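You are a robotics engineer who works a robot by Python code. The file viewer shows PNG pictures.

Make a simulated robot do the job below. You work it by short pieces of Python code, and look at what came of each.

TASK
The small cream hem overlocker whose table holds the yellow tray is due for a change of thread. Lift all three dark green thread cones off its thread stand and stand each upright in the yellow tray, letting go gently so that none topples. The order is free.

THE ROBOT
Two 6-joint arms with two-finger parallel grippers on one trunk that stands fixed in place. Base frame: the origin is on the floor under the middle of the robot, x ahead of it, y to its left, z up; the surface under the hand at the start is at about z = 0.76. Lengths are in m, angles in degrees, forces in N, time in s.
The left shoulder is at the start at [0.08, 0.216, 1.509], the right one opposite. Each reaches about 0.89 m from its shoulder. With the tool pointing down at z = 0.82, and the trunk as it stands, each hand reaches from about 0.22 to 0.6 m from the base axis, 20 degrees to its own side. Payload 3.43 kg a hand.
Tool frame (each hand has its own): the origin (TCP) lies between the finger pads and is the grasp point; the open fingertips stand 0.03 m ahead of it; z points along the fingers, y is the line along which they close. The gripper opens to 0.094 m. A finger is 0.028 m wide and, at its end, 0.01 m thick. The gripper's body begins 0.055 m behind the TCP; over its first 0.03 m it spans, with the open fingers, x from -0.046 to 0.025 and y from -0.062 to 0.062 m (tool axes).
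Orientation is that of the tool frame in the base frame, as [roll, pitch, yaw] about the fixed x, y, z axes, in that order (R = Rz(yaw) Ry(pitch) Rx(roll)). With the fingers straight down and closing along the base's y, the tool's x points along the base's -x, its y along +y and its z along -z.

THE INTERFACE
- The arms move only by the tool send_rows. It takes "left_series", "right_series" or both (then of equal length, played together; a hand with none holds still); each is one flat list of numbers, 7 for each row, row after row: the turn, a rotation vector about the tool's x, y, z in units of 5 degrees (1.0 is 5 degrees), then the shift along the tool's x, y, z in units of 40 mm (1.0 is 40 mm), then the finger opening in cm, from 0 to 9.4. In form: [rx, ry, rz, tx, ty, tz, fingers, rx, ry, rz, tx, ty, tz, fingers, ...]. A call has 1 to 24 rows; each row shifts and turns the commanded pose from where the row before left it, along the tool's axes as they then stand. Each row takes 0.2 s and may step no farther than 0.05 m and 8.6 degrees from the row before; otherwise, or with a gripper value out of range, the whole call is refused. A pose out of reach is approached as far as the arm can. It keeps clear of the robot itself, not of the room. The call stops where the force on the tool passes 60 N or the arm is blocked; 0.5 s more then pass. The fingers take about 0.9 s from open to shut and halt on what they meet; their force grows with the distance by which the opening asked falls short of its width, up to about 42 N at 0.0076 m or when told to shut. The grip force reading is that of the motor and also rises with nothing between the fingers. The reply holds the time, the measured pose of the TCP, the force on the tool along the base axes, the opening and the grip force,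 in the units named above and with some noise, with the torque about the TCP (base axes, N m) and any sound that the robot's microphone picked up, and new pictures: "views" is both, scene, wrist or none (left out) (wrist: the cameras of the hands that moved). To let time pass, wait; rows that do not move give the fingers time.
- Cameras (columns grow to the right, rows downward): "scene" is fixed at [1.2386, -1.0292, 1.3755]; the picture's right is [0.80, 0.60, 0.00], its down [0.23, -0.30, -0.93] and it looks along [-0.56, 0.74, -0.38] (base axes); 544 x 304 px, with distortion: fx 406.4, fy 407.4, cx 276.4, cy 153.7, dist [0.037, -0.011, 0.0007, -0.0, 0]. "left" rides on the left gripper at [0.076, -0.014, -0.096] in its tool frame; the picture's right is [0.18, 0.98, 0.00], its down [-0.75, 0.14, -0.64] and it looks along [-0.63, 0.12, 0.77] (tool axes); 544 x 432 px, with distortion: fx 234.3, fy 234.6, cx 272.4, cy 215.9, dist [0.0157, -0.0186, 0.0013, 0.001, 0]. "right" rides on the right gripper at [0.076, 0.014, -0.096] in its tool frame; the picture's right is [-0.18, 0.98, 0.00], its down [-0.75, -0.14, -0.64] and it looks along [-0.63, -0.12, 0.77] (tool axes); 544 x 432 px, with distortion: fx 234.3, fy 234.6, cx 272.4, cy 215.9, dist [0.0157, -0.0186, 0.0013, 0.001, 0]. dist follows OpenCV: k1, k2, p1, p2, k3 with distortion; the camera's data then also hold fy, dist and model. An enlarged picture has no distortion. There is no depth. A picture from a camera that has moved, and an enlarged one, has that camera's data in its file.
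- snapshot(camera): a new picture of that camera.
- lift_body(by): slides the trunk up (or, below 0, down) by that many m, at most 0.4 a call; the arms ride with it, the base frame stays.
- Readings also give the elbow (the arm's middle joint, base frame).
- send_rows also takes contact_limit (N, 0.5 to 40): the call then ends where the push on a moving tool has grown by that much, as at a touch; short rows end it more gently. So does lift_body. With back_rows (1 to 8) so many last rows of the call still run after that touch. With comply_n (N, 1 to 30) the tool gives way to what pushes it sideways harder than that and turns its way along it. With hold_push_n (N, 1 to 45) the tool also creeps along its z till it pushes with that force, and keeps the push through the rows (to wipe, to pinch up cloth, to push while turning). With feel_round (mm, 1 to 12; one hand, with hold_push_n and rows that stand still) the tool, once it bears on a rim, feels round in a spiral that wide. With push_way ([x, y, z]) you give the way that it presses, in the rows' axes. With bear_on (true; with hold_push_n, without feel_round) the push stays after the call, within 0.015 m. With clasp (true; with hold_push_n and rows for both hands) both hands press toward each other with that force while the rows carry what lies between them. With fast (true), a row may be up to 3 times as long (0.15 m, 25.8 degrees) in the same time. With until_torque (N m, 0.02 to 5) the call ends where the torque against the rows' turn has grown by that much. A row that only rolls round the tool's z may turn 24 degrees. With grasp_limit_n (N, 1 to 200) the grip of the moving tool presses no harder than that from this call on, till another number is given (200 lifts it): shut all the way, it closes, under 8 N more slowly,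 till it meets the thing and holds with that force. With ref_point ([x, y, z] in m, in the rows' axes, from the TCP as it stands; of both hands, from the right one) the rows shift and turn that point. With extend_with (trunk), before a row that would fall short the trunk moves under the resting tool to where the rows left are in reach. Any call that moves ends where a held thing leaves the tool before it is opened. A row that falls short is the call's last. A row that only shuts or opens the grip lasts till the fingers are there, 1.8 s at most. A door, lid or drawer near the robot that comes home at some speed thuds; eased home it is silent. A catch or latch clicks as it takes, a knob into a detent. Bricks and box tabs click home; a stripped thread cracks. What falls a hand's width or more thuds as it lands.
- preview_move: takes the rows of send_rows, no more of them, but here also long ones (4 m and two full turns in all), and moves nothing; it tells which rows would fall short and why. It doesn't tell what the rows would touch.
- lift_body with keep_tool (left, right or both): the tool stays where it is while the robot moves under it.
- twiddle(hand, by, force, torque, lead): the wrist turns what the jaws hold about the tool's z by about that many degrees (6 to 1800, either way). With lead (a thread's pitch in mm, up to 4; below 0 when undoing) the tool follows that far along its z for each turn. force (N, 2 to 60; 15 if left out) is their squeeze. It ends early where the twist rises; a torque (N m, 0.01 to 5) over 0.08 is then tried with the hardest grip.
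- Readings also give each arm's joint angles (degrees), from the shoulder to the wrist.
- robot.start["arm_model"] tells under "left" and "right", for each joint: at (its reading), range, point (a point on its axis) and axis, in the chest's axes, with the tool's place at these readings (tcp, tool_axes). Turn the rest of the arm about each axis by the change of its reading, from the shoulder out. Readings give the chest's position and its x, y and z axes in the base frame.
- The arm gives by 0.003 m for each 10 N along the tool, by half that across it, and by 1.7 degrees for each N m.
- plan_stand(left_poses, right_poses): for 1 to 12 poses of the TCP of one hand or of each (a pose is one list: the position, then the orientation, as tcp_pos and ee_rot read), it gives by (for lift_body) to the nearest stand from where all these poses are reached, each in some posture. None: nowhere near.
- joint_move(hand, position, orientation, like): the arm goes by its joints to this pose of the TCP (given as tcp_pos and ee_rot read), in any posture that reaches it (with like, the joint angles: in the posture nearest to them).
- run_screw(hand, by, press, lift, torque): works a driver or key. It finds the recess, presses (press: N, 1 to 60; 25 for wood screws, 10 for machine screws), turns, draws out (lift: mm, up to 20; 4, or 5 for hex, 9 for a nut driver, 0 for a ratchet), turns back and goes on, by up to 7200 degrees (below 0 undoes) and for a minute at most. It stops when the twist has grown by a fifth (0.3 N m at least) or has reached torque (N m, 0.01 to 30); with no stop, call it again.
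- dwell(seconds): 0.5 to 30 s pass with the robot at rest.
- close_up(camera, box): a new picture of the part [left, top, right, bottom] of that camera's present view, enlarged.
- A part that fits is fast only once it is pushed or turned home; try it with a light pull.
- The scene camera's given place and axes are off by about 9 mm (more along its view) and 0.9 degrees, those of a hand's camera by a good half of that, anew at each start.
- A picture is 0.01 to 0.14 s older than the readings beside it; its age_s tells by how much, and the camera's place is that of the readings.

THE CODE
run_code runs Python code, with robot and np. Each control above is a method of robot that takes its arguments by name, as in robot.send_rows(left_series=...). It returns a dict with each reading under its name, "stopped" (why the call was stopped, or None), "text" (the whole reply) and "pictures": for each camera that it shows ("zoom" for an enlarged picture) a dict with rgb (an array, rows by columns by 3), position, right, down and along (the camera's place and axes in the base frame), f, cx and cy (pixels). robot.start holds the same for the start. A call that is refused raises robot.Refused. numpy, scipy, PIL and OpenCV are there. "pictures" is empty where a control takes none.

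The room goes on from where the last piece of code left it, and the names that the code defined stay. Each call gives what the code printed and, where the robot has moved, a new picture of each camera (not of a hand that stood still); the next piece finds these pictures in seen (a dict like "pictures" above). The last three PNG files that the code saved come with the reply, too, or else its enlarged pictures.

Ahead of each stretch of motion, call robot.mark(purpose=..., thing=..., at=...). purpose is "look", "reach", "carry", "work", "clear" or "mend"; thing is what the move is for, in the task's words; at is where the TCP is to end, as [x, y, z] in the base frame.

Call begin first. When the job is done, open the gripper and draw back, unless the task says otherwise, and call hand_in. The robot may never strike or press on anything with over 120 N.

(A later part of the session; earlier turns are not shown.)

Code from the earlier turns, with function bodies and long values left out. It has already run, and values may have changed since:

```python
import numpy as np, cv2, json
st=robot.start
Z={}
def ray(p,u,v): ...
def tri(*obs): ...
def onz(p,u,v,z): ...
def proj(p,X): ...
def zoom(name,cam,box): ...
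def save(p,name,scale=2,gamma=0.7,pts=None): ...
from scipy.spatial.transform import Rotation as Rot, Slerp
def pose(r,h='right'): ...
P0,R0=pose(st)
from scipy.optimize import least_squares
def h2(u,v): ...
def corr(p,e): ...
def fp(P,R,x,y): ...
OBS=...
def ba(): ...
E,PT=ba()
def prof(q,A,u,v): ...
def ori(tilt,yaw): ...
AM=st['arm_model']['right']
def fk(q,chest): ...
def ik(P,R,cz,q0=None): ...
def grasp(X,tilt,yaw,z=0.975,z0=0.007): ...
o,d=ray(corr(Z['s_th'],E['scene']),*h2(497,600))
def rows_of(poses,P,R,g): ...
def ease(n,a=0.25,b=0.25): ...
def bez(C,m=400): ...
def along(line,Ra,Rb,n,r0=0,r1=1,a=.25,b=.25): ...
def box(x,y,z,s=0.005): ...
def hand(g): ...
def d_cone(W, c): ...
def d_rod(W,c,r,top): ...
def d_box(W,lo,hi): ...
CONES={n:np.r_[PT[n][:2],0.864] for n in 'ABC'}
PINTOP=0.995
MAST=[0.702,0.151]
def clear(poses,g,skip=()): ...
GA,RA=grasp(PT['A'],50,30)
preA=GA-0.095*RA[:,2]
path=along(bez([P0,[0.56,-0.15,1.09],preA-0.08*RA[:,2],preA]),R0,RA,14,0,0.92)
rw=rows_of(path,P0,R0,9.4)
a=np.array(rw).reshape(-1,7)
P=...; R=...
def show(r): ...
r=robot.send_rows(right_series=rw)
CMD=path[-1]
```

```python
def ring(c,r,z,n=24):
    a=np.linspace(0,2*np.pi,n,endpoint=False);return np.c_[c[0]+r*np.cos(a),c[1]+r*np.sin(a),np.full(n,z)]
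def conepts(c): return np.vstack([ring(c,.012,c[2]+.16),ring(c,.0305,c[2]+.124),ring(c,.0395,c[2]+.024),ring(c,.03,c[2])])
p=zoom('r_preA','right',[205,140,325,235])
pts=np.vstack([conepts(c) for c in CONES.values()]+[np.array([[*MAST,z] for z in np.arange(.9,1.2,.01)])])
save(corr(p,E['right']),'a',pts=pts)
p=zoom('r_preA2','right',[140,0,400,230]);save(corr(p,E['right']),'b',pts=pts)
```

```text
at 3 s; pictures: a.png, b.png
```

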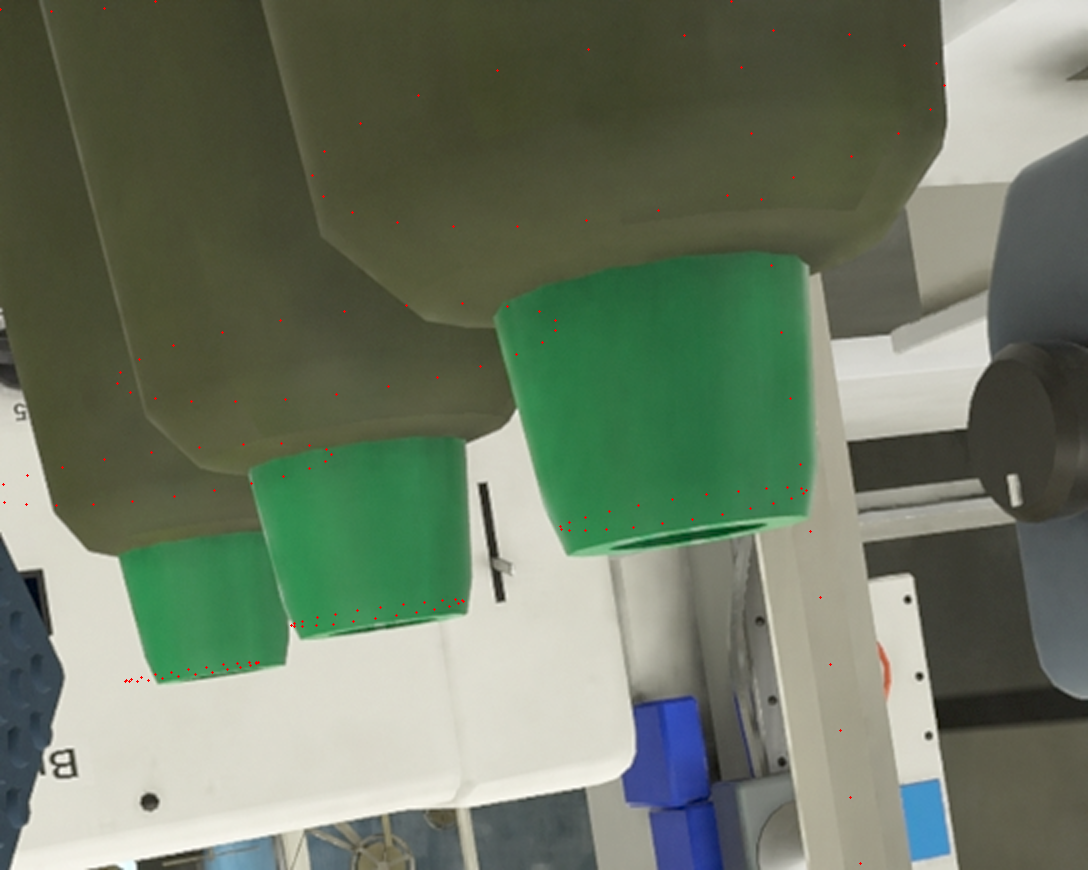

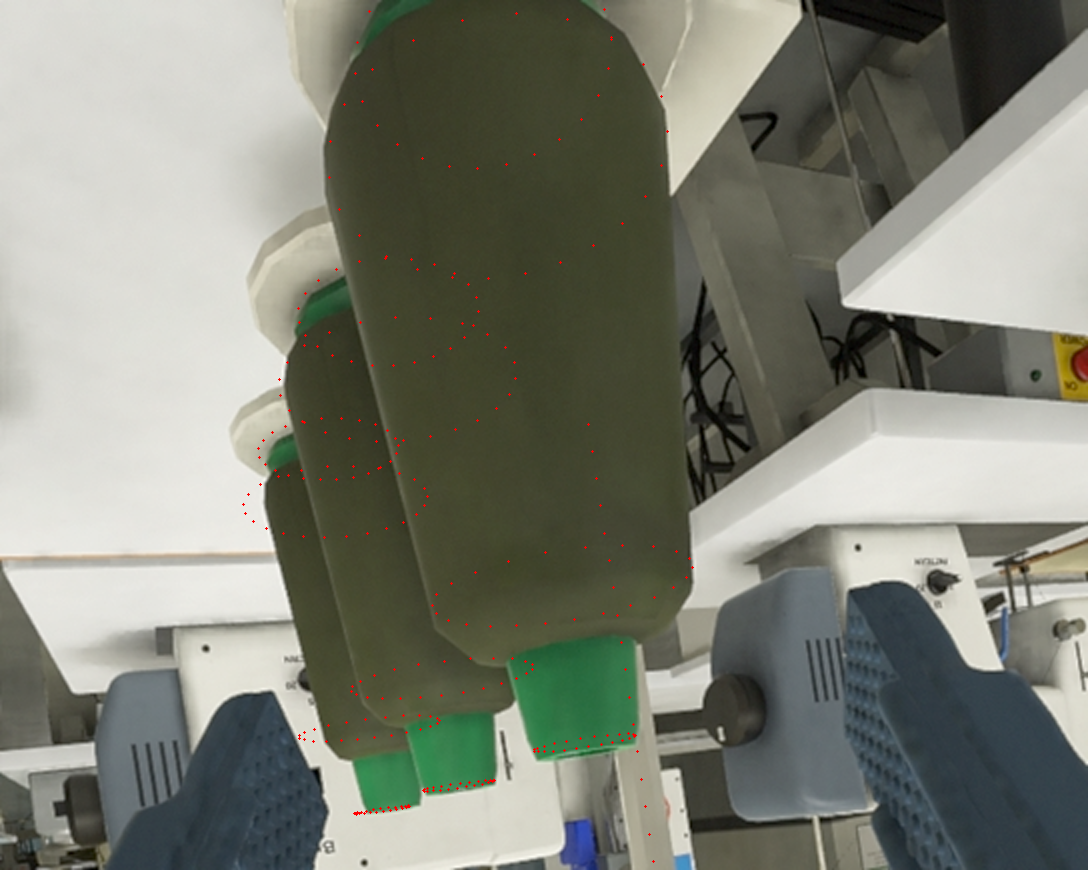

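```python
OBS=[o for o in OBS if not (o[1] is Z['r_c'])]
OBS+=[('right',Z['r_preA'],h2(688,535),'A',4),('right',Z['r_preA'],h2(384,626),'B',3),('right',Z['r_preA'],h2(222,674),'C',3)]
E,PT=ba()
CONES={n:np.r_[PT[n][:2],0.865] for n in 'ABC'}
def go(poses,g,**k):
    global CMD,r
    r=robot.send_rows(right_series=rows_of(poses,CMD[0],CMD[1],g),**k)
    CMD=poses[-1] if not r['stopped'] else pose(r)
    show(r);print('  aim',poses[-1][0].round(4));return r
def line(a,b): return np.linspace(a,b,50)
GA,RA=grasp(PT['A'],50,30)
path=along(line(CMD[0],GA),CMD[1],RA,7,a=.2,b=.5)
print(clear(path,9.4))
go(path,9.4)
p=zoom('r_gA','right',[100,0,460,290]);save(corr(p,E['right']),'a',pts=conepts(CONES['A']))
if not r['stopped'] and np.linalg.norm(r['right_contact_force'])<4:
    go([CMD],0,grasp_limit_n=25)
save(zoom('s_gA','scene',[270,80,400,180]),'b')
```

```text
rms 0.33 max 0.91
scene [ 0.8  4.7 -3.2] [ 0.1   0.37 -0.51]
right [-1.9 -1.6 -0.7] [ 0.12 -0.02  0.12]
left [ 0.5 -0.6 -4.2] [ 0.   -0.07 -0.08]
A [0.609  0.0856 1.026 ]
B [0.7069 0.0849 1.025 ]
C [0.8067 0.085  1.0244]
cap [ 0.9254 -0.147   0.9425]
lev [ 0.6435 -0.1547  0.9112]
pl [ 0.6583 -0.259   0.7616]
t1 [ 0.616  -0.4588  0.7926]
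t2 [ 0.6319 -0.2054  0.7907]
t3 [ 0.4414 -0.45    0.7935]
{'A': 0.013, 'B': 0.026, 'C': 0.118, 'pinA': 0.042, 'pinB': 0.053, 'pinC': 0.145, 'mast': 0.085, 'machine': 0.08, 'lever': 0.165}
stopped None t 5.1
  right_tcp_pos [0.6031, 0.0822, 0.9793]
  right_ee_rot [179.7, 50.0, -150.1]
  right_contact_force [0.0, 0.2, -0.7]
  right_torque [-0.02, 0.02, -0.04]
  right_gripper_width 0.094
  right_grasp_force 0.0
  right_joint angles [-29.4, 14.9, 0.0, 71.7, 1.1, -36.4, -1.2]
  left_tcp_pos [0.586, 0.2575, 1.0964]
  left_contact_force [-1.0, 0.5, 0.2]
  chest position [-0.0003, 0.0012, 1.5084]
 > right joints allow a turn about the tool's z of: [170.0, -170.0]
  aim [0.6044 0.0829 0.9795]
stopped None t 7.0
  right_tcp_pos [0.6022, 0.0811, 0.9816]
  right_ee_rot [179.4, 50.1, -150.1]
  right_contact_force [0.0, -0.5, 1.3]
  right_torque [0.07, 0.01, 0.03]
  right_gripper_width 0.0657
  right_grasp_force 23.0
  right_joint angles [-29.4, 14.8, 0.0, 72.0, 1.3, -36.7, -1.3]
  left_tcp_pos [0.5861, 0.2575, 1.0964]
  left_contact_force [0.4, 0.1, -0.2]
  chest position [-0.0002, 0.0013, 1.5084]
 > right joints allow a turn about the tool's z of: [170.0, -170.0]
  aim [0.6044 0.0829 0.9795]
at 7 s; pictures: scene, right, a.png, b.png
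```

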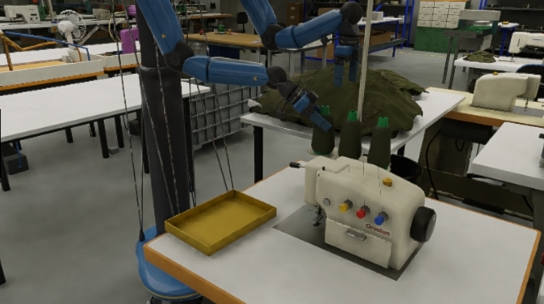

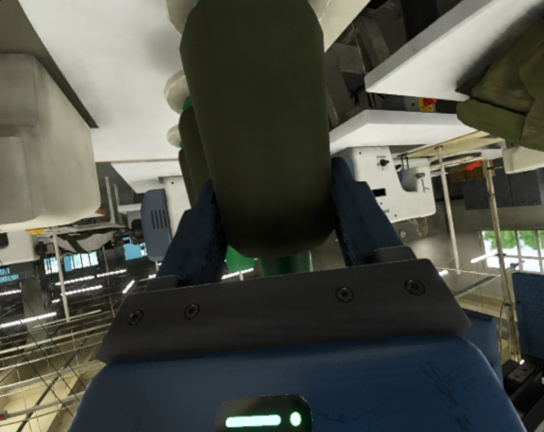

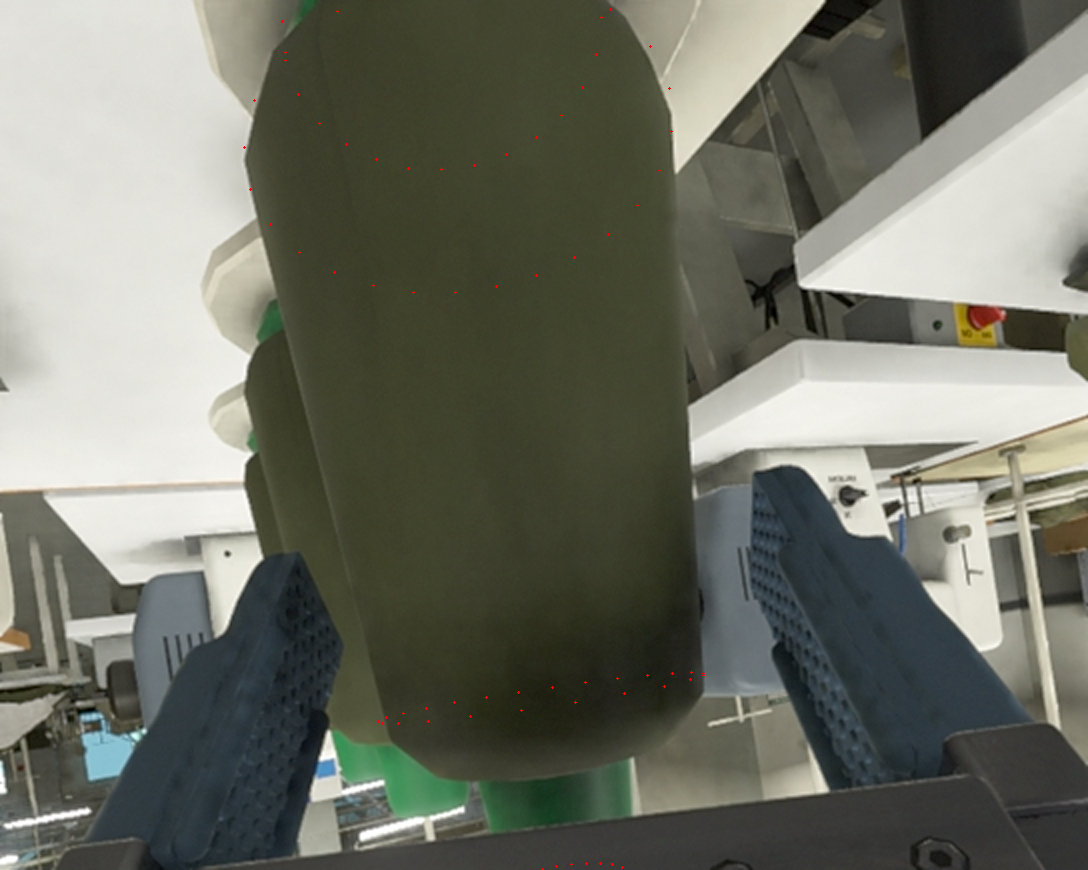

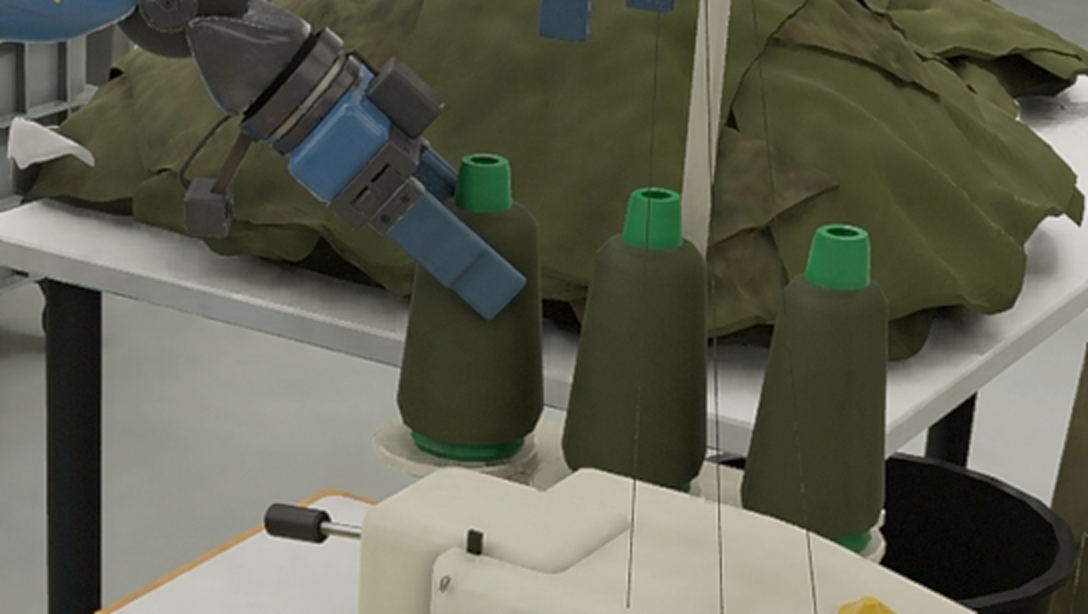

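```python
TC=np.array([0.5365,-0.327]);ta=np.radians(-3.4);TX=np.array([np.cos(ta),np.sin(ta)]);TY=np.array([-np.sin(ta),np.cos(ta)])
SPOT={'A':TC+0.034*TX,'B':TC-0.03*TX-0.072*TY,'C':TC-0.03*TX+0.072*TY}
Pg,Rg=pose(r);held=Rg.T@(CONES['A']-Pg);up_t=Rg.T@[0,0,1]
PA,RPA=grasp(SPOT['A'],50,-3,z=0.875)
robot.mark(purpose='carry',thing='first dark green thread cone',at=PA.round(3).tolist())
go(along(line(CMD[0],CMD[0]+[0,0,.16]),CMD[1],CMD[1],11,a=.4,b=.25),0)
p=zoom('s_upA','scene',[260,40,420,175]);P,R=pose(r)
save(corr(p,E['scene']),'a',pts=conepts(P+R@held))
```

```text
stopped None t 9.6
  right_tcp_pos [0.6025, 0.0836, 1.1405]
  right_ee_rot [179.6, 50.0, -150.1]
  right_contact_force [-0.2, -0.7, -1.7]
  right_torque [0.0, -0.01, 0.01]
  right_gripper_width 0.0657
  right_grasp_force 22.9
  right_joint angles [-29.5, 16.9, 0.0, 98.1, 0.7, -64.9, -0.5]
  left_tcp_pos [0.5837, 0.2577, 1.0965]
  left_contact_force [-0.7, 0.3, -1.0]
  chest position [0.0002, 0.0013, 1.5084]
 > right joints allow a turn about the tool's z of: [170.0, -170.0]
  aim [0.6044 0.0829 1.1395]
at 10 s; pictures: scene, right, a.png
```

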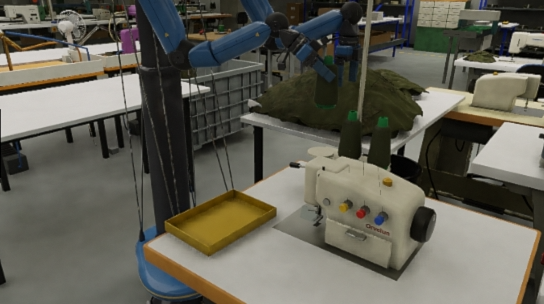

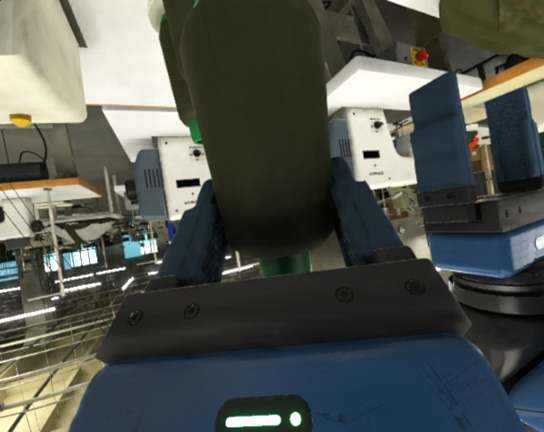

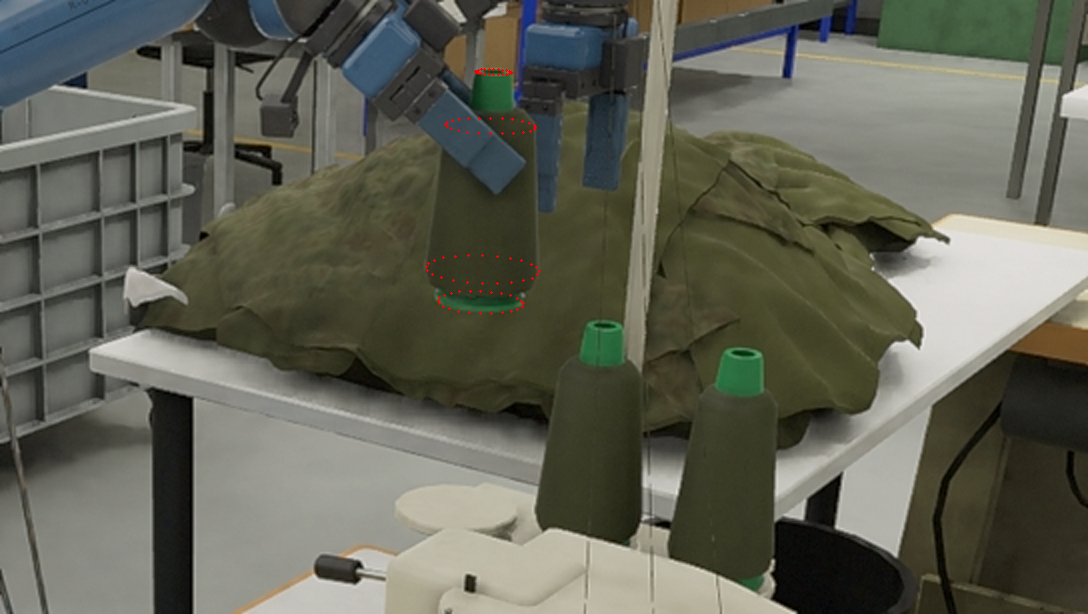

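```python
PINTOP=0.865
RP=ori(50,-3);off=RP@held;print(off)
PA=np.r_[SPOT['A'],0.764]-off
above=PA+[0,0,0.20]
path=along(bez([CMD[0],[0.565,0.0,1.14],[0.55,-0.22,1.12],above]),CMD[1],RP,14,a=.3,b=.35)
print(clear(path,6.6,'A'),robot.preview_move(right_series=rows_of(path,*CMD,0))['text'])
go(path,0)
if not r['stopped']:
    c0=r['chest position'][2]
    r=robot.lift_body(by=-0.18);show(r)
    CMD=(CMD[0]+[0,0,r['chest position'][2]-c0],CMD[1])
p=zoom('s_ovA','scene',[140,130,300,265]);P,R=pose(r)
save(corr(p,E['scene']),'a',pts=np.vstack([conepts(P+R@held),ring(SPOT['A'],.03,.764),ring(SPOT['B'],.04,.79),ring(SPOT['C'],.04,.79)]))
```

```text
[ 0.00789744 -0.00077611 -0.11661443]
{'B': 0.11, 'C': 0.181, 'pinA': 0.244, 'pinB': 0.256, 'pinC': 0.299, 'mast': 0.085, 'machine': 0.141, 'lever': 0.165} every row is in reach
stopped None t 13.4
  right_tcp_pos [0.5618, -0.3281, 1.0811]
  right_ee_rot [179.7, 50.1, 177.0]
  right_contact_force [0.2, 0.5, -0.3]
  right_torque [0.01, -0.02, 0.0]
  right_gripper_width 0.0657
  right_grasp_force 22.9
  right_joint angles [18.0, -1.3, 0.0, 110.1, 13.5, -60.5, -16.5]
  left_tcp_pos [0.5835, 0.2573, 1.0969]
  left_contact_force [-0.2, 0.0, -0.1]
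  chest position [0.0001, 0.0009, 1.5084]
 > right joints allow a turn about the tool's z of: [180.0, -150.0]
  aim [ 0.5625 -0.3282  1.0806]
stopped None t 16.2
  right_tcp_pos [0.5631, -0.3279, 0.902]
  right_ee_rot [179.7, 50.1, 177.0]
  right_contact_force [-0.9, -0.3, -1.3]
  right_torque [0.02, 0.01, -0.01]
  right_gripper_width 0.0657
  right_grasp_force 23.0
  right_joint angles [17.9, -1.2, 0.0, 110.3, 13.4, -60.7, -16.3]
  left_tcp_pos [0.5833, 0.2582, 0.9169]
  left_contact_force [1.8, 0.2, -0.2]
  chest position [0.001, -0.0006, 1.329]
at 16 s; pictures: scene, right, left, a.png
```

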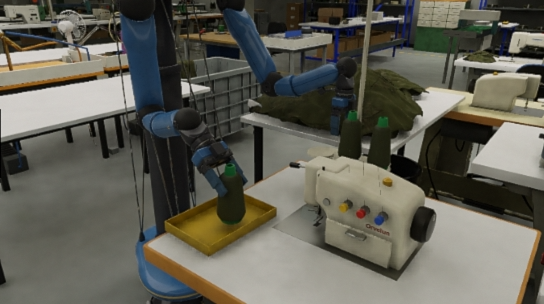

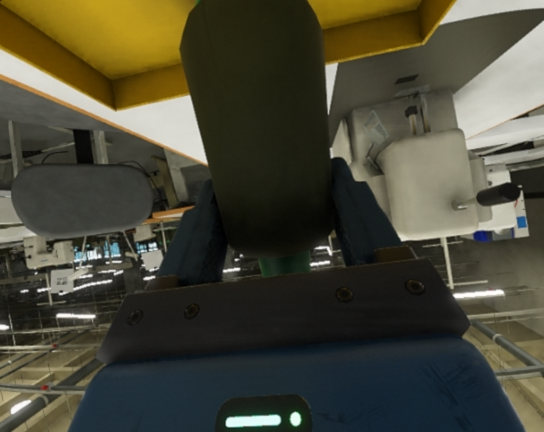

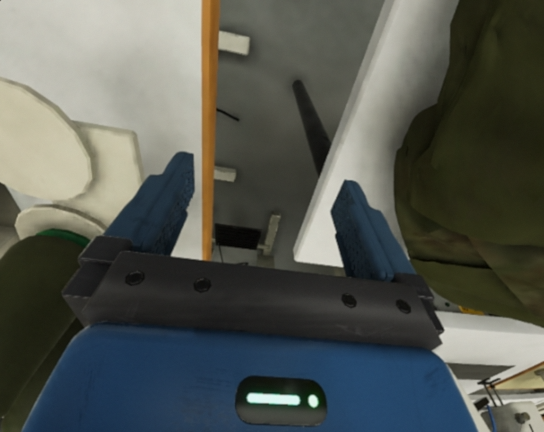

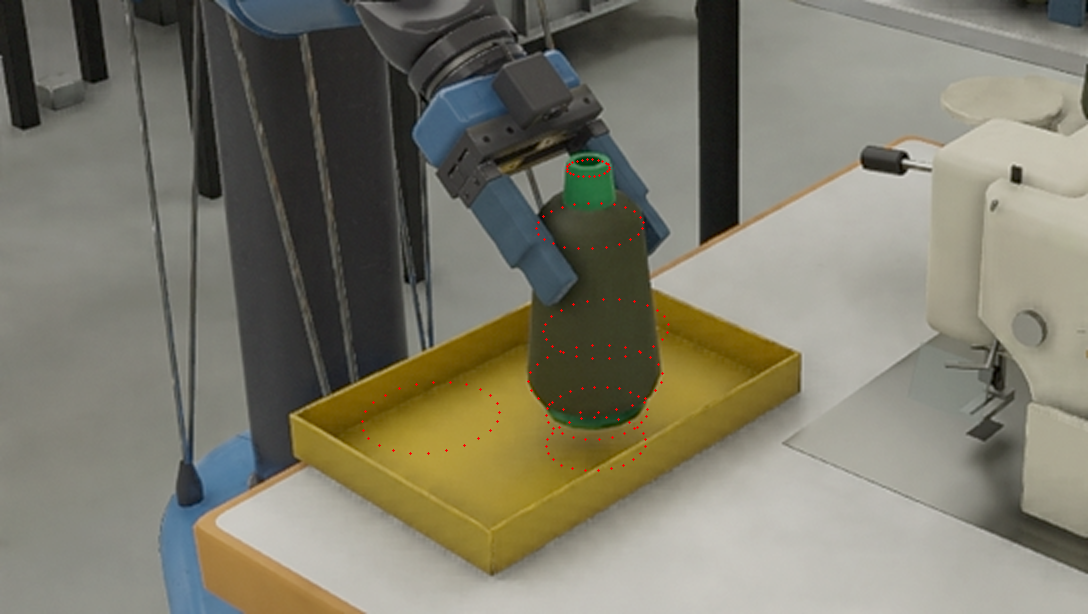

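```python
def down(steps):
    return [(CMD[0]-[0,0,s/1000],CMD[1]) for s in np.cumsum(steps)]
go(down([4,4,4,3,3,2,2,2,2,2,2,2]),0,contact_limit=3)
p=zoom('s_dA','scene',[140,130,300,265]);P,R=pose(r)
save(corr(p,E['scene']),'a',pts=conepts(P+R@held));print(P+R@held,R@up_t)
```

```text
stopped stopped in row 10 (right hand): the force on the tool changed by as much as was asked; the commanded pose now lies on the row's line, as far along as the tool got t 18.7
  right_tcp_pos [0.5617, -0.3264, 0.8784]
  right_ee_rot [179.7, 50.0, 177.0]
  right_contact_force [1.1, 0.0, -0.7]
  right_torque [0.0, 0.02, -0.02]
  right_gripper_width 0.0657
  right_grasp_force 23.1
  right_joint angles [17.9, -2.0, 0.0, 106.8, 14.0, -56.6, -17.5]
  left_tcp_pos [0.5836, 0.2587, 0.9164]
  left_contact_force [-0.1, -0.7, -0.8]
  chest position [0.0013, -0.0007, 1.3289]
 > right joints allow a turn about the tool's z of: [190.0, -150.0]
 > stopped in row 10 (right hand): the force on the tool changed by as much as was asked; the commanded pose now lies on the row's line, as far along as the tool got
  aim [ 0.5625 -0.3282  0.8692]
[ 0.56962025 -0.32675245  0.76178506] [0.00192544 0.00326231 0.99999282]
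at 19 s; pictures: scene, right, a.png
```

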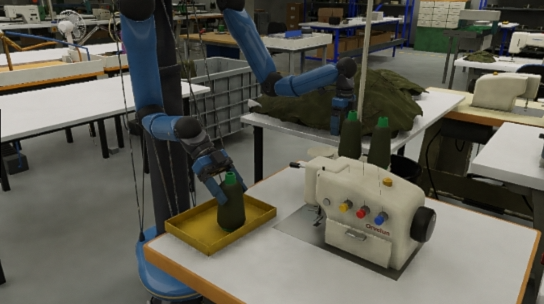

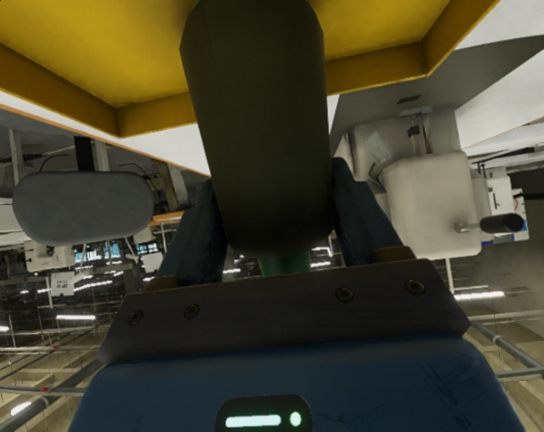

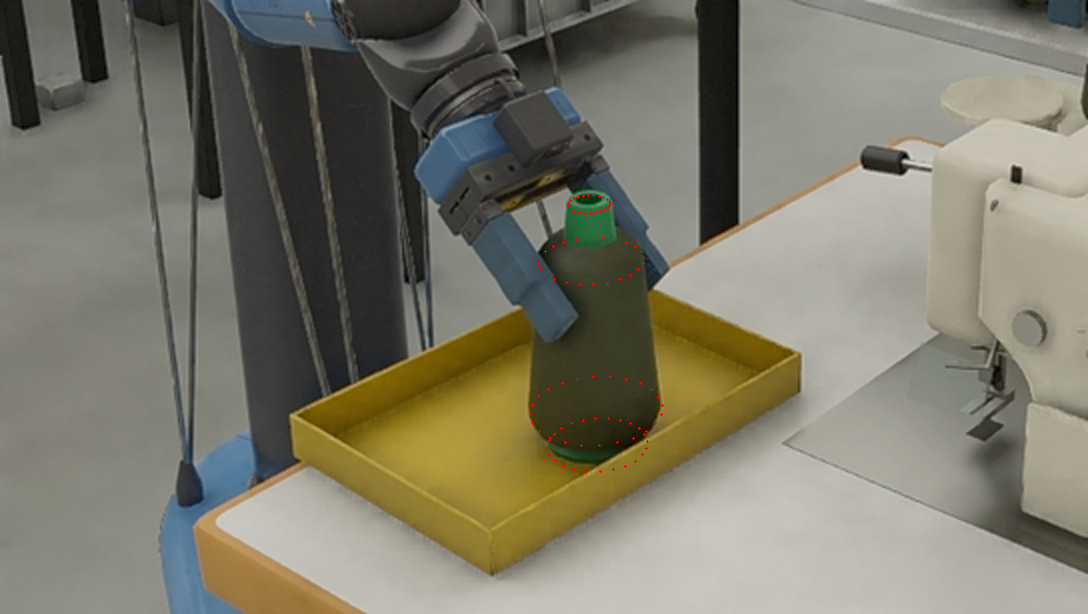

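```python
CONES['A']=P+R@held
GB,RB=grasp(PT['B'],50,53,z0=.009);preB=GB-0.085*RB[:,2]
back=CMD[0]-0.07*RP[:,2]+[0,0,.015]
p1=along(line(CMD[0],back),CMD[1],CMD[1],5,a=.5,b=.2)
p2=along(bez([back,back+[-0.015,0.03,0.07],preB-0.09*RB[:,2],preB]),CMD[1],RB,14,0.1,.95,a=.2,b=.35)
print(clear(p1,8.6),clear(p2,8.6),robot.preview_move(right_series=rows_of(p1+p2+[(GB,RB)],*CMD,8.6))['text'],sep='\n')
assert min(clear(p2,8.6).values())>0.02
robot.mark(purpose='clear',thing='first dark green thread cone',at=back.round(3).tolist())
go([CMD]*3+p1,[7.0,7.7,8.6]+[8.6]*5)
if not r['stopped']:
    robot.mark(purpose='reach',thing='middle dark green thread cone',at=GB.round(3).tolist())
    go(p2,8.6)
pts=np.vstack([conepts(CONES[c]) for c in 'BC']+[np.array([[*MAST,z] for z in np.arange(.9,1.2,.01)])])
p=zoom('r_preB','right',[140,0,420,240]);save(corr(p,E['right']),'a',pts=pts)
p=zoom('s_x','scene',[150,80,420,260]);save(corr(p,E['scene']),'b',pts=conepts(CONES['A']))
```

```text
{'A': 0.009, 'B': 0.338, 'C': 0.379, 'pinA': 0.353, 'pinB': 0.373, 'pinC': 0.414, 'mast': 0.431, 'machine': 0.076, 'lever': 0.114}
{'A': 0.04, 'B': 0.044, 'C': 0.083, 'pinA': 0.142, 'pinB': 0.156, 'pinC': 0.182, 'mast': 0.081, 'machine': 0.078, 'lever': 0.089}
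every row is in reach
stopped None t 21.4
  right_tcp_pos [0.5095, -0.3252, 0.9374]
  right_ee_rot [179.7, 50.0, 177.0]
  right_contact_force [0.6, -0.1, 0.0]
  right_torque [-0.01, 0.0, -0.01]
  right_gripper_width 0.0861
  right_grasp_force 0.1
  right_joint angles [20.5, -7.6, 0.0, 123.4, 14.7, -67.8, -17.1]
  left_tcp_pos [0.5834, 0.2589, 0.9165]
  left_contact_force [-0.6, 1.0, -0.8]
  chest position [0.0009, -0.0005, 1.3289]
 > right joints allow a turn about the tool's z of: [190.0, -150.0]
  aim [ 0.5082 -0.3236  0.9384]
stopped None t 25.3
  right_tcp_pos [0.6644, 0.0239, 1.0333]
  right_ee_rot [-179.8, 49.6, -127.1]
  right_contact_force [0.1, 0.2, 0.7]
  right_torque [-0.04, 0.0, -0.03]
  right_gripper_width 0.0861
  right_grasp_force 0.1
  right_joint angles [-13.2, 30.0, 0.0, 91.5, 29.4, -80.6, -33.4]
  left_tcp_pos [0.5835, 0.2589, 0.9164]
  left_contact_force [-0.3, 0.0, -0.8]
  chest position [0.0011, -0.0005, 1.3289]
 > right joints allow a turn about the tool's z of: [200.0, -130.0]
  aim [0.6636 0.0274 1.0354]
at 25 s; pictures: scene, right, a.png, b.png
```

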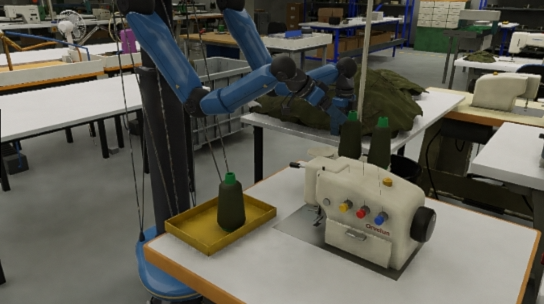

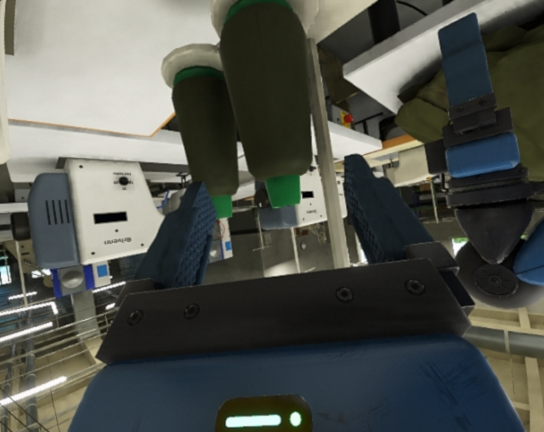

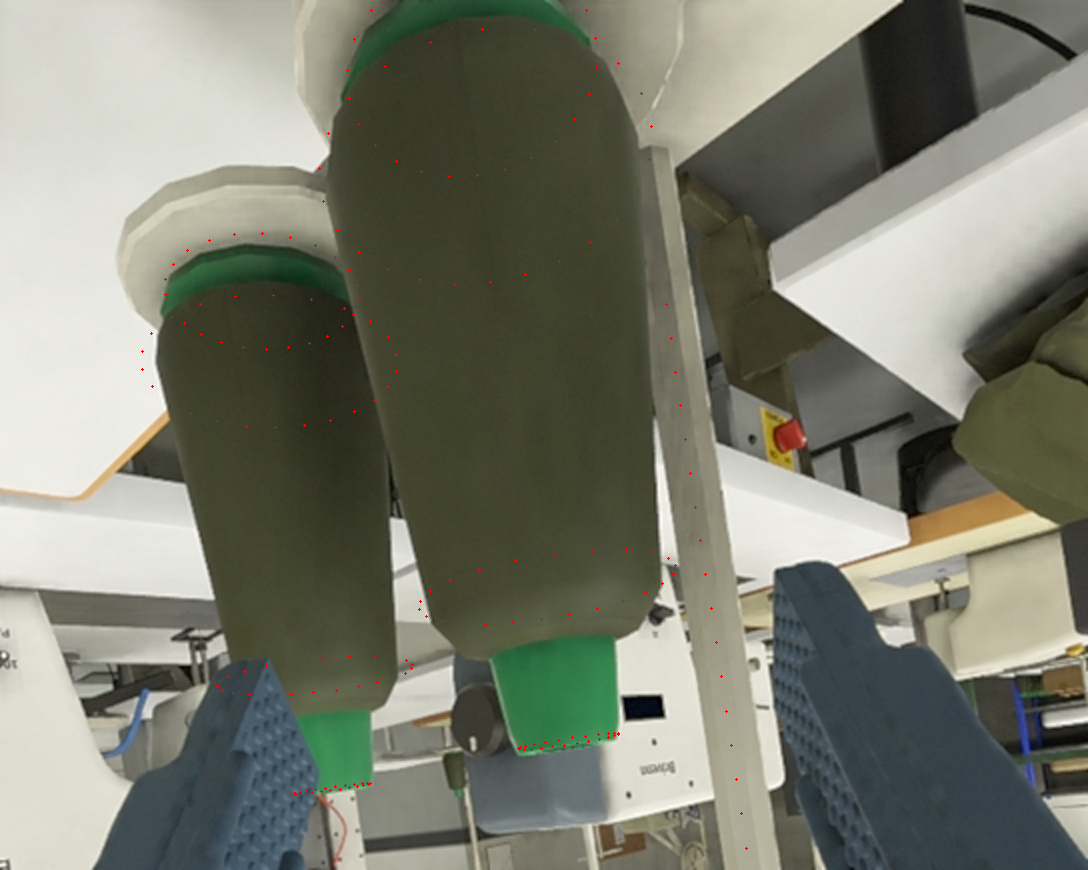

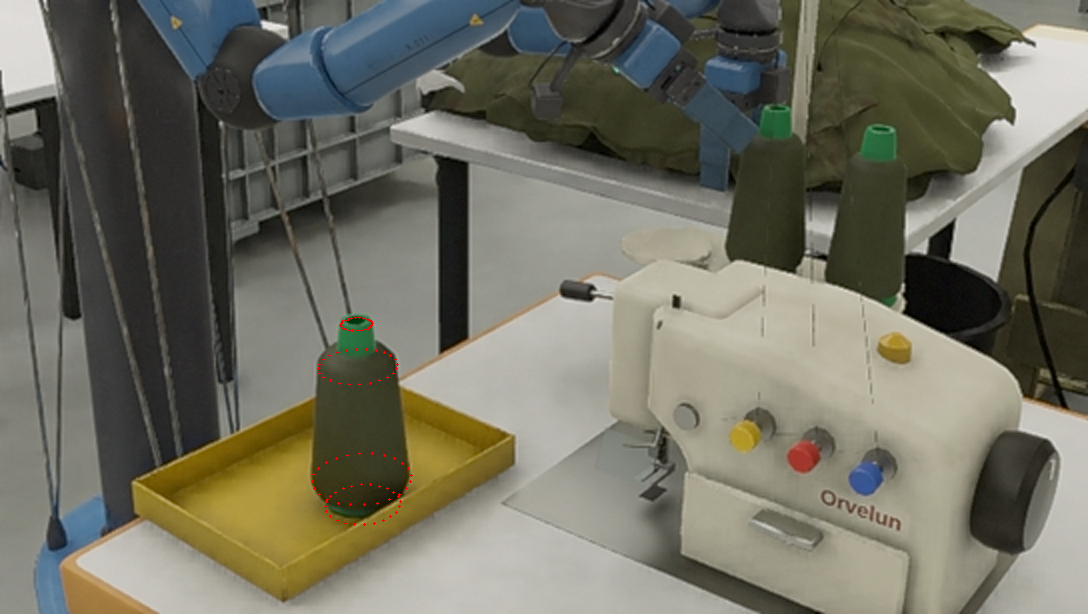

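```python
CMD=pose(r)
path=along(line(CMD[0],GB),CMD[1],RB,7,a=.2,b=.5)
print(clear(path,8.6))
go(path,8.6)
P,R=pose(r);print('cone in tool',R.T@(np.r_[PT['B'][:2],.975]-P))
if not r['stopped'] and np.linalg.norm(r['right_contact_force'])<4 and abs((R.T@(np.r_[PT['B'][:2],.975]-P))[1])<.004:
    go([CMD],0)
P,R=pose(r)
save(corr(zoom('s_gB','scene',[280,80,410,180]),E['scene']),'b',pts=conepts(CONES['B']))
```

```text
{'A': 0.234, 'B': 0.009, 'C': 0.012, 'pinA': 0.108, 'pinB': 0.094, 'pinC': 0.102, 'mast': 0.016, 'machine': 0.034, 'lever': 0.102}
stopped None t 27.2
  right_tcp_pos [0.7027, 0.0803, 0.9828]
  right_ee_rot [179.4, 50.2, -127.1]
  right_contact_force [-0.7, 0.6, -0.4]
  right_torque [-0.03, 0.02, -0.01]
  right_gripper_width 0.0861
  right_grasp_force 0.1
  right_joint angles [-17.7, 35.6, 0.0, 71.6, 29.5, -66.1, -37.2]
  left_tcp_pos [0.5835, 0.2589, 0.9164]
  left_contact_force [0.9, 0.7, 0.0]
  chest position [0.0011, -0.0005, 1.3289]
 > right joints allow a turn about the tool's z of: [210.0, -130.0]
  aim [0.7028 0.0794 0.9808]
cone in tool [ 0.00200611 -0.000699    0.00977081]
stopped None t 29.6
  right_tcp_pos [0.7045, 0.0819, 0.983]
  right_ee_rot [179.2, 50.1, -127.3]
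  right_contact_force [0.1, -0.7, 0.2]
  right_torque [-0.03, -0.02, 0.01]
  right_gripper_width 0.0593
  right_grasp_force 22.8
  right_joint angles [-17.7, 35.8, 0.0, 71.4, 29.5, -66.1, -37.2]
  left_tcp_pos [0.5836, 0.2589, 0.9164]
  left_contact_force [-0.1, -0.4, -0.7]
  chest position [0.0012, -0.0004, 1.3289]
 > right joints allow a turn about the tool's z of: [210.0, -130.0]
  aim [0.7028 0.0794 0.9808]
at 30 s; pictures: scene, right, b.png
```

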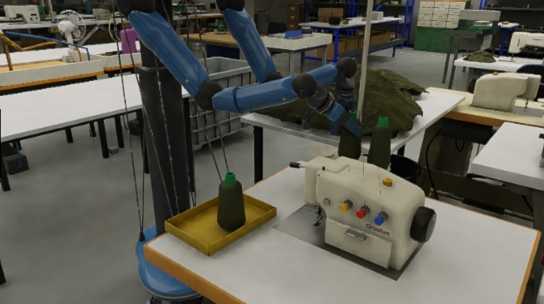

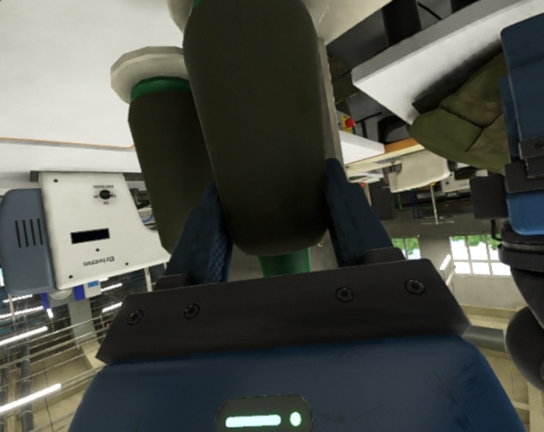

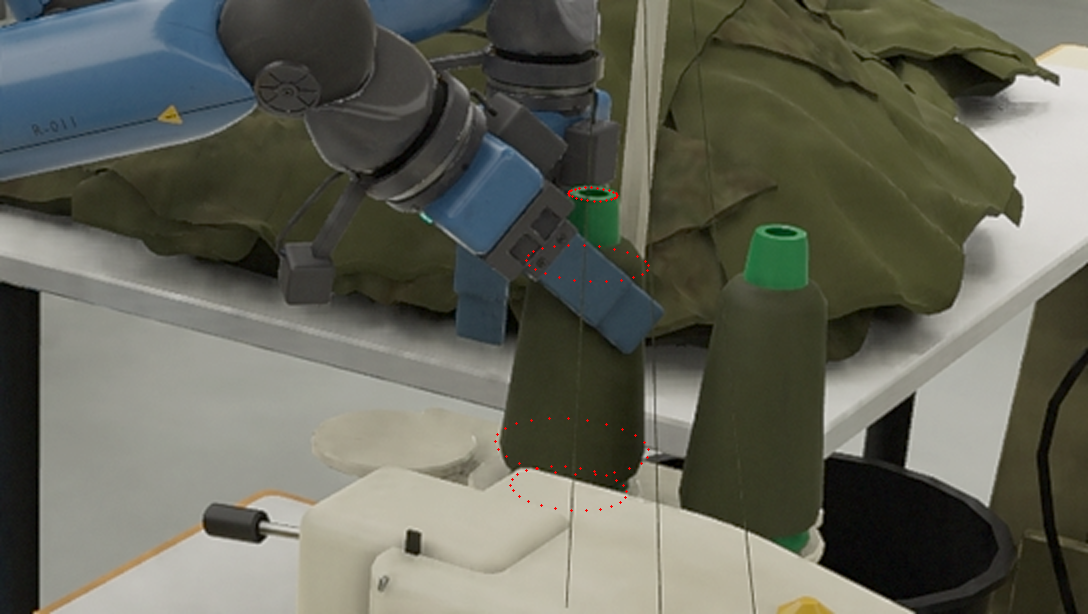

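```python
from scipy.interpolate import splev
def bspl(C,m=600):
    C=np.array(C,float);n=len(C);t=np.r_[[0]*3,np.linspace(0,1,n-2),[1]*3]
    return np.array(splev(np.linspace(0,1,m),(t,C.T,3))).T
def held_clear(poses,held,skip):
    res={}
    for p,R in poses:
        c=p+R@held;W=np.vstack([conepts(c),ring(c,.036,c[2]+.06),ring(c,.033,c[2]+.09)])
        d={n:d_cone(W,k) for n,k in CONES.items() if n not in skip}
        d['mast']=d_rod(W,MAST,.009,1.6);d['machine']=d_box(W,[.66,-.24,.7],[1.02,-.045,.945]);d['lever']=d_box(W,[.635,-.17,.89],[.7,-.14,.925])
        for k,v in d.items(): res[k]=min(res.get(k,9),round(float(v),3))
    return res
Pg,Rg=pose(r);held=Rg.T@(CONES['B']-Pg);up_t=Rg.T@[0,0,1]
RP=Rot.from_euler('z',8-53,degrees=True).as_matrix()@CMD[1]
PB=np.r_[SPOT['B'],0.762]-Rot.from_euler('z',8-53,degrees=True).as_matrix()@Rg@held-[0,0,.001]
s=CMD[0];e=PB+[0,0,.016]
ln=bspl([s,s+[0,0,.04],s+[-.02,-.015,.10],[.58,-.02,1.11],[.51,-.22,1.11],[e[0],e[1]-.003,1.10],[e[0],e[1],1.0],e])
path=along(ln,CMD[1],RP,24,0.12,.72,a=.35,b=.5)
a=np.array(rows_of(path,*CMD,0)).reshape(-1,7);print((np.linalg.norm(a[:,3:6],axis=1)*40).round(0),np.linalg.norm(a[:,:3],axis=1).max()*5)
print(np.array([p for p,_ in path]).round(3))
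print(clear(path,6,'B'),held_clear(path,held,'B'),clear([(PB,RP)],7.8,'B'),robot.preview_move(right_series=a.ravel().tolist())['text'],sep='\n')
```

```text
[ 4. 13. 21. 28. 35. 40. 44. 46. 47. 47. 47. 47. 47. 46. 44. 41. 38. 35.
 31. 26. 21. 15.  9.  3.] 5.604278560439811
[[ 0.703  0.079  0.985]
 [ 0.702  0.079  0.998]
 [ 0.699  0.077  1.019]
 [ 0.69   0.07   1.045]
 [ 0.672  0.055  1.07 ]
 [ 0.644  0.032  1.088]
 [ 0.615  0.002  1.099]
 [ 0.588 -0.035  1.105]
 [ 0.566 -0.076  1.108]
 [ 0.548 -0.119  1.109]
 [ 0.533 -0.163  1.109]
 [ 0.522 -0.209  1.109]
 [ 0.513 -0.254  1.107]
 [ 0.506 -0.299  1.103]
 [ 0.502 -0.342  1.093]
 [ 0.5   -0.376  1.07 ]
 [ 0.499 -0.392  1.034]
 [ 0.499 -0.396  0.999]
 [ 0.498 -0.397  0.969]
 [ 0.498 -0.397  0.943]
 [ 0.498 -0.398  0.922]
 [ 0.498 -0.398  0.907]
 [ 0.498 -0.398  0.898]
 [ 0.498 -0.398  0.895]]
{'A': 0.022, 'C': 0.021, 'pinA': 0.115, 'pinB': 0.094, 'pinC': 0.109, 'mast': 0.016, 'machine': 0.035, 'lever': 0.106}
{'A': 0.02, 'C': 0.022, 'mast': 0.021, 'machine': 0.049, 'lever': 0.087}
{'A': 0.018, 'C': 0.475, 'pinA': 0.434, 'pinB': 0.462, 'pinC': 0.51, 'mast': 0.518, 'machine': 0.172, 'lever': 0.208}
every row is in reach
at 30 s; pictures: scene
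```

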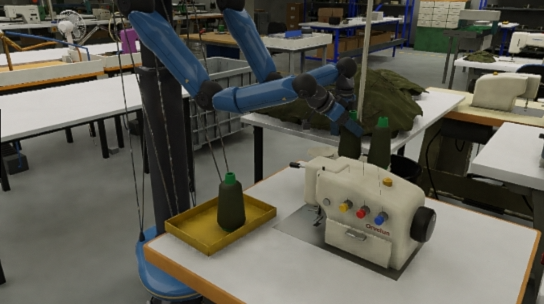

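```python
robot.mark(purpose='carry',thing='middle dark green thread cone',at=PB.round(3).tolist())
go(path,0)
p=zoom('s_ovB','scene',[140,130,300,265]);P,R=pose(r)
save(corr(p,E['scene']),'a',pts=conepts(P+R@held));print(P+R@held,R@up_t)
```

```text
stopped None t 34.7
  right_tcp_pos [0.5011, -0.3956, 0.8937]
  right_ee_rot [179.3, 50.3, -172.4]
  right_contact_force [0.0, 0.3, -1.7]
  right_torque [0.0, 0.01, -0.03]
  right_gripper_width 0.0593
  right_grasp_force 22.5
  right_joint angles [37.5, -2.7, 0.0, 110.2, 35.6, -71.5, -45.7]
  left_tcp_pos [0.5835, 0.2588, 0.9164]
  left_contact_force [0.2, 0.1, -0.1]
  chest position [0.0011, -0.0007, 1.3289]
 > right joints allow a turn about the tool's z of: [210.0, -120.0]
  aim [ 0.4984 -0.3975  0.895 ]
[ 0.50537345 -0.39528193  0.77571442] [-3.60730919e-03  6.48144141e-04  9.99993284e-01]
at 35 s; pictures: scene, right, a.png
```

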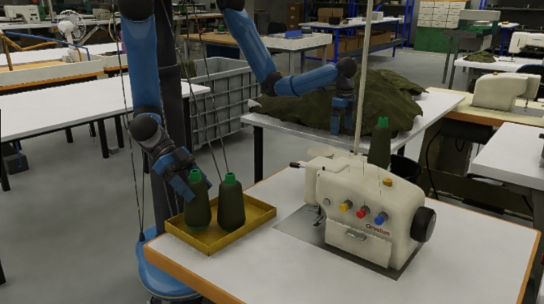

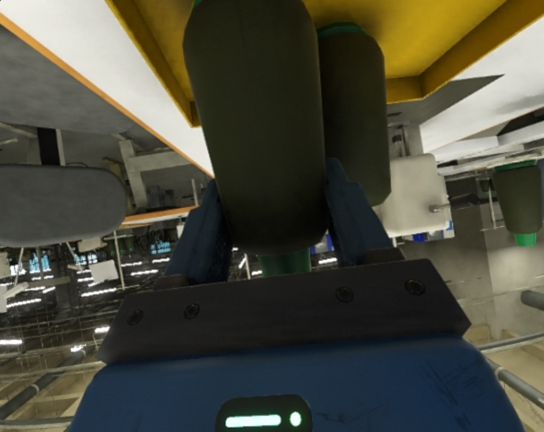

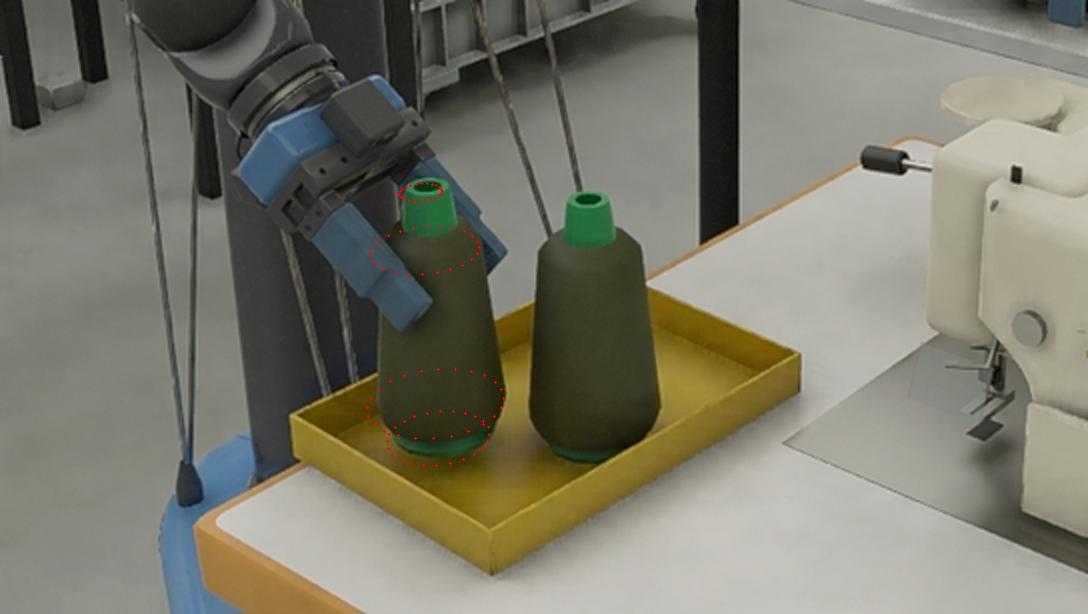

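```python
c0=CMD;zoff=CMD[0][2]-P[2]
go(down([4,3,3,2,2,2,2,2,2,2]),0,contact_limit=3)
P,R=pose(r);CMD=(np.r_[c0[0][:2],P[2]+zoff],c0[1])
p=zoom('s_dB','scene',[140,130,300,265])
save(corr(p,E['scene']),'a',pts=conepts(P+R@held));print(P+R@held,R@up_t)
```

```text
stopped stopped in row 8 (right hand): the force on the tool changed by as much as was asked; the commanded pose now lies on the row's line, as far along as the tool got t 36.8
  right_tcp_pos [0.5011, -0.3955, 0.8784]
  right_ee_rot [179.3, 50.3, -172.4]
  right_contact_force [-0.1, -0.3, -1.2]
  right_torque [-0.01, 0.05, -0.01]
  right_gripper_width 0.0593
  right_grasp_force 23.0
  right_joint angles [37.4, -3.1, 0.0, 108.1, 36.1, -69.5, -47.2]
  left_tcp_pos [0.5835, 0.2588, 0.9164]
  left_contact_force [0.2, 1.4, 0.2]
  chest position [0.0011, -0.0006, 1.3289]
 > right joints allow a turn about the tool's z of: [220.0, -120.0]
 > stopped in row 8 (right hand): the force on the tool changed by as much as was asked; the commanded pose now lies on the row's line, as far along as the tool got
  aim [ 0.4984 -0.3975  0.871 ]
[ 0.50537345 -0.39518193  0.76041442] [-3.60730919e-03  6.48144141e-04  9.99993284e-01]
at 37 s; pictures: scene, right, a.png
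```

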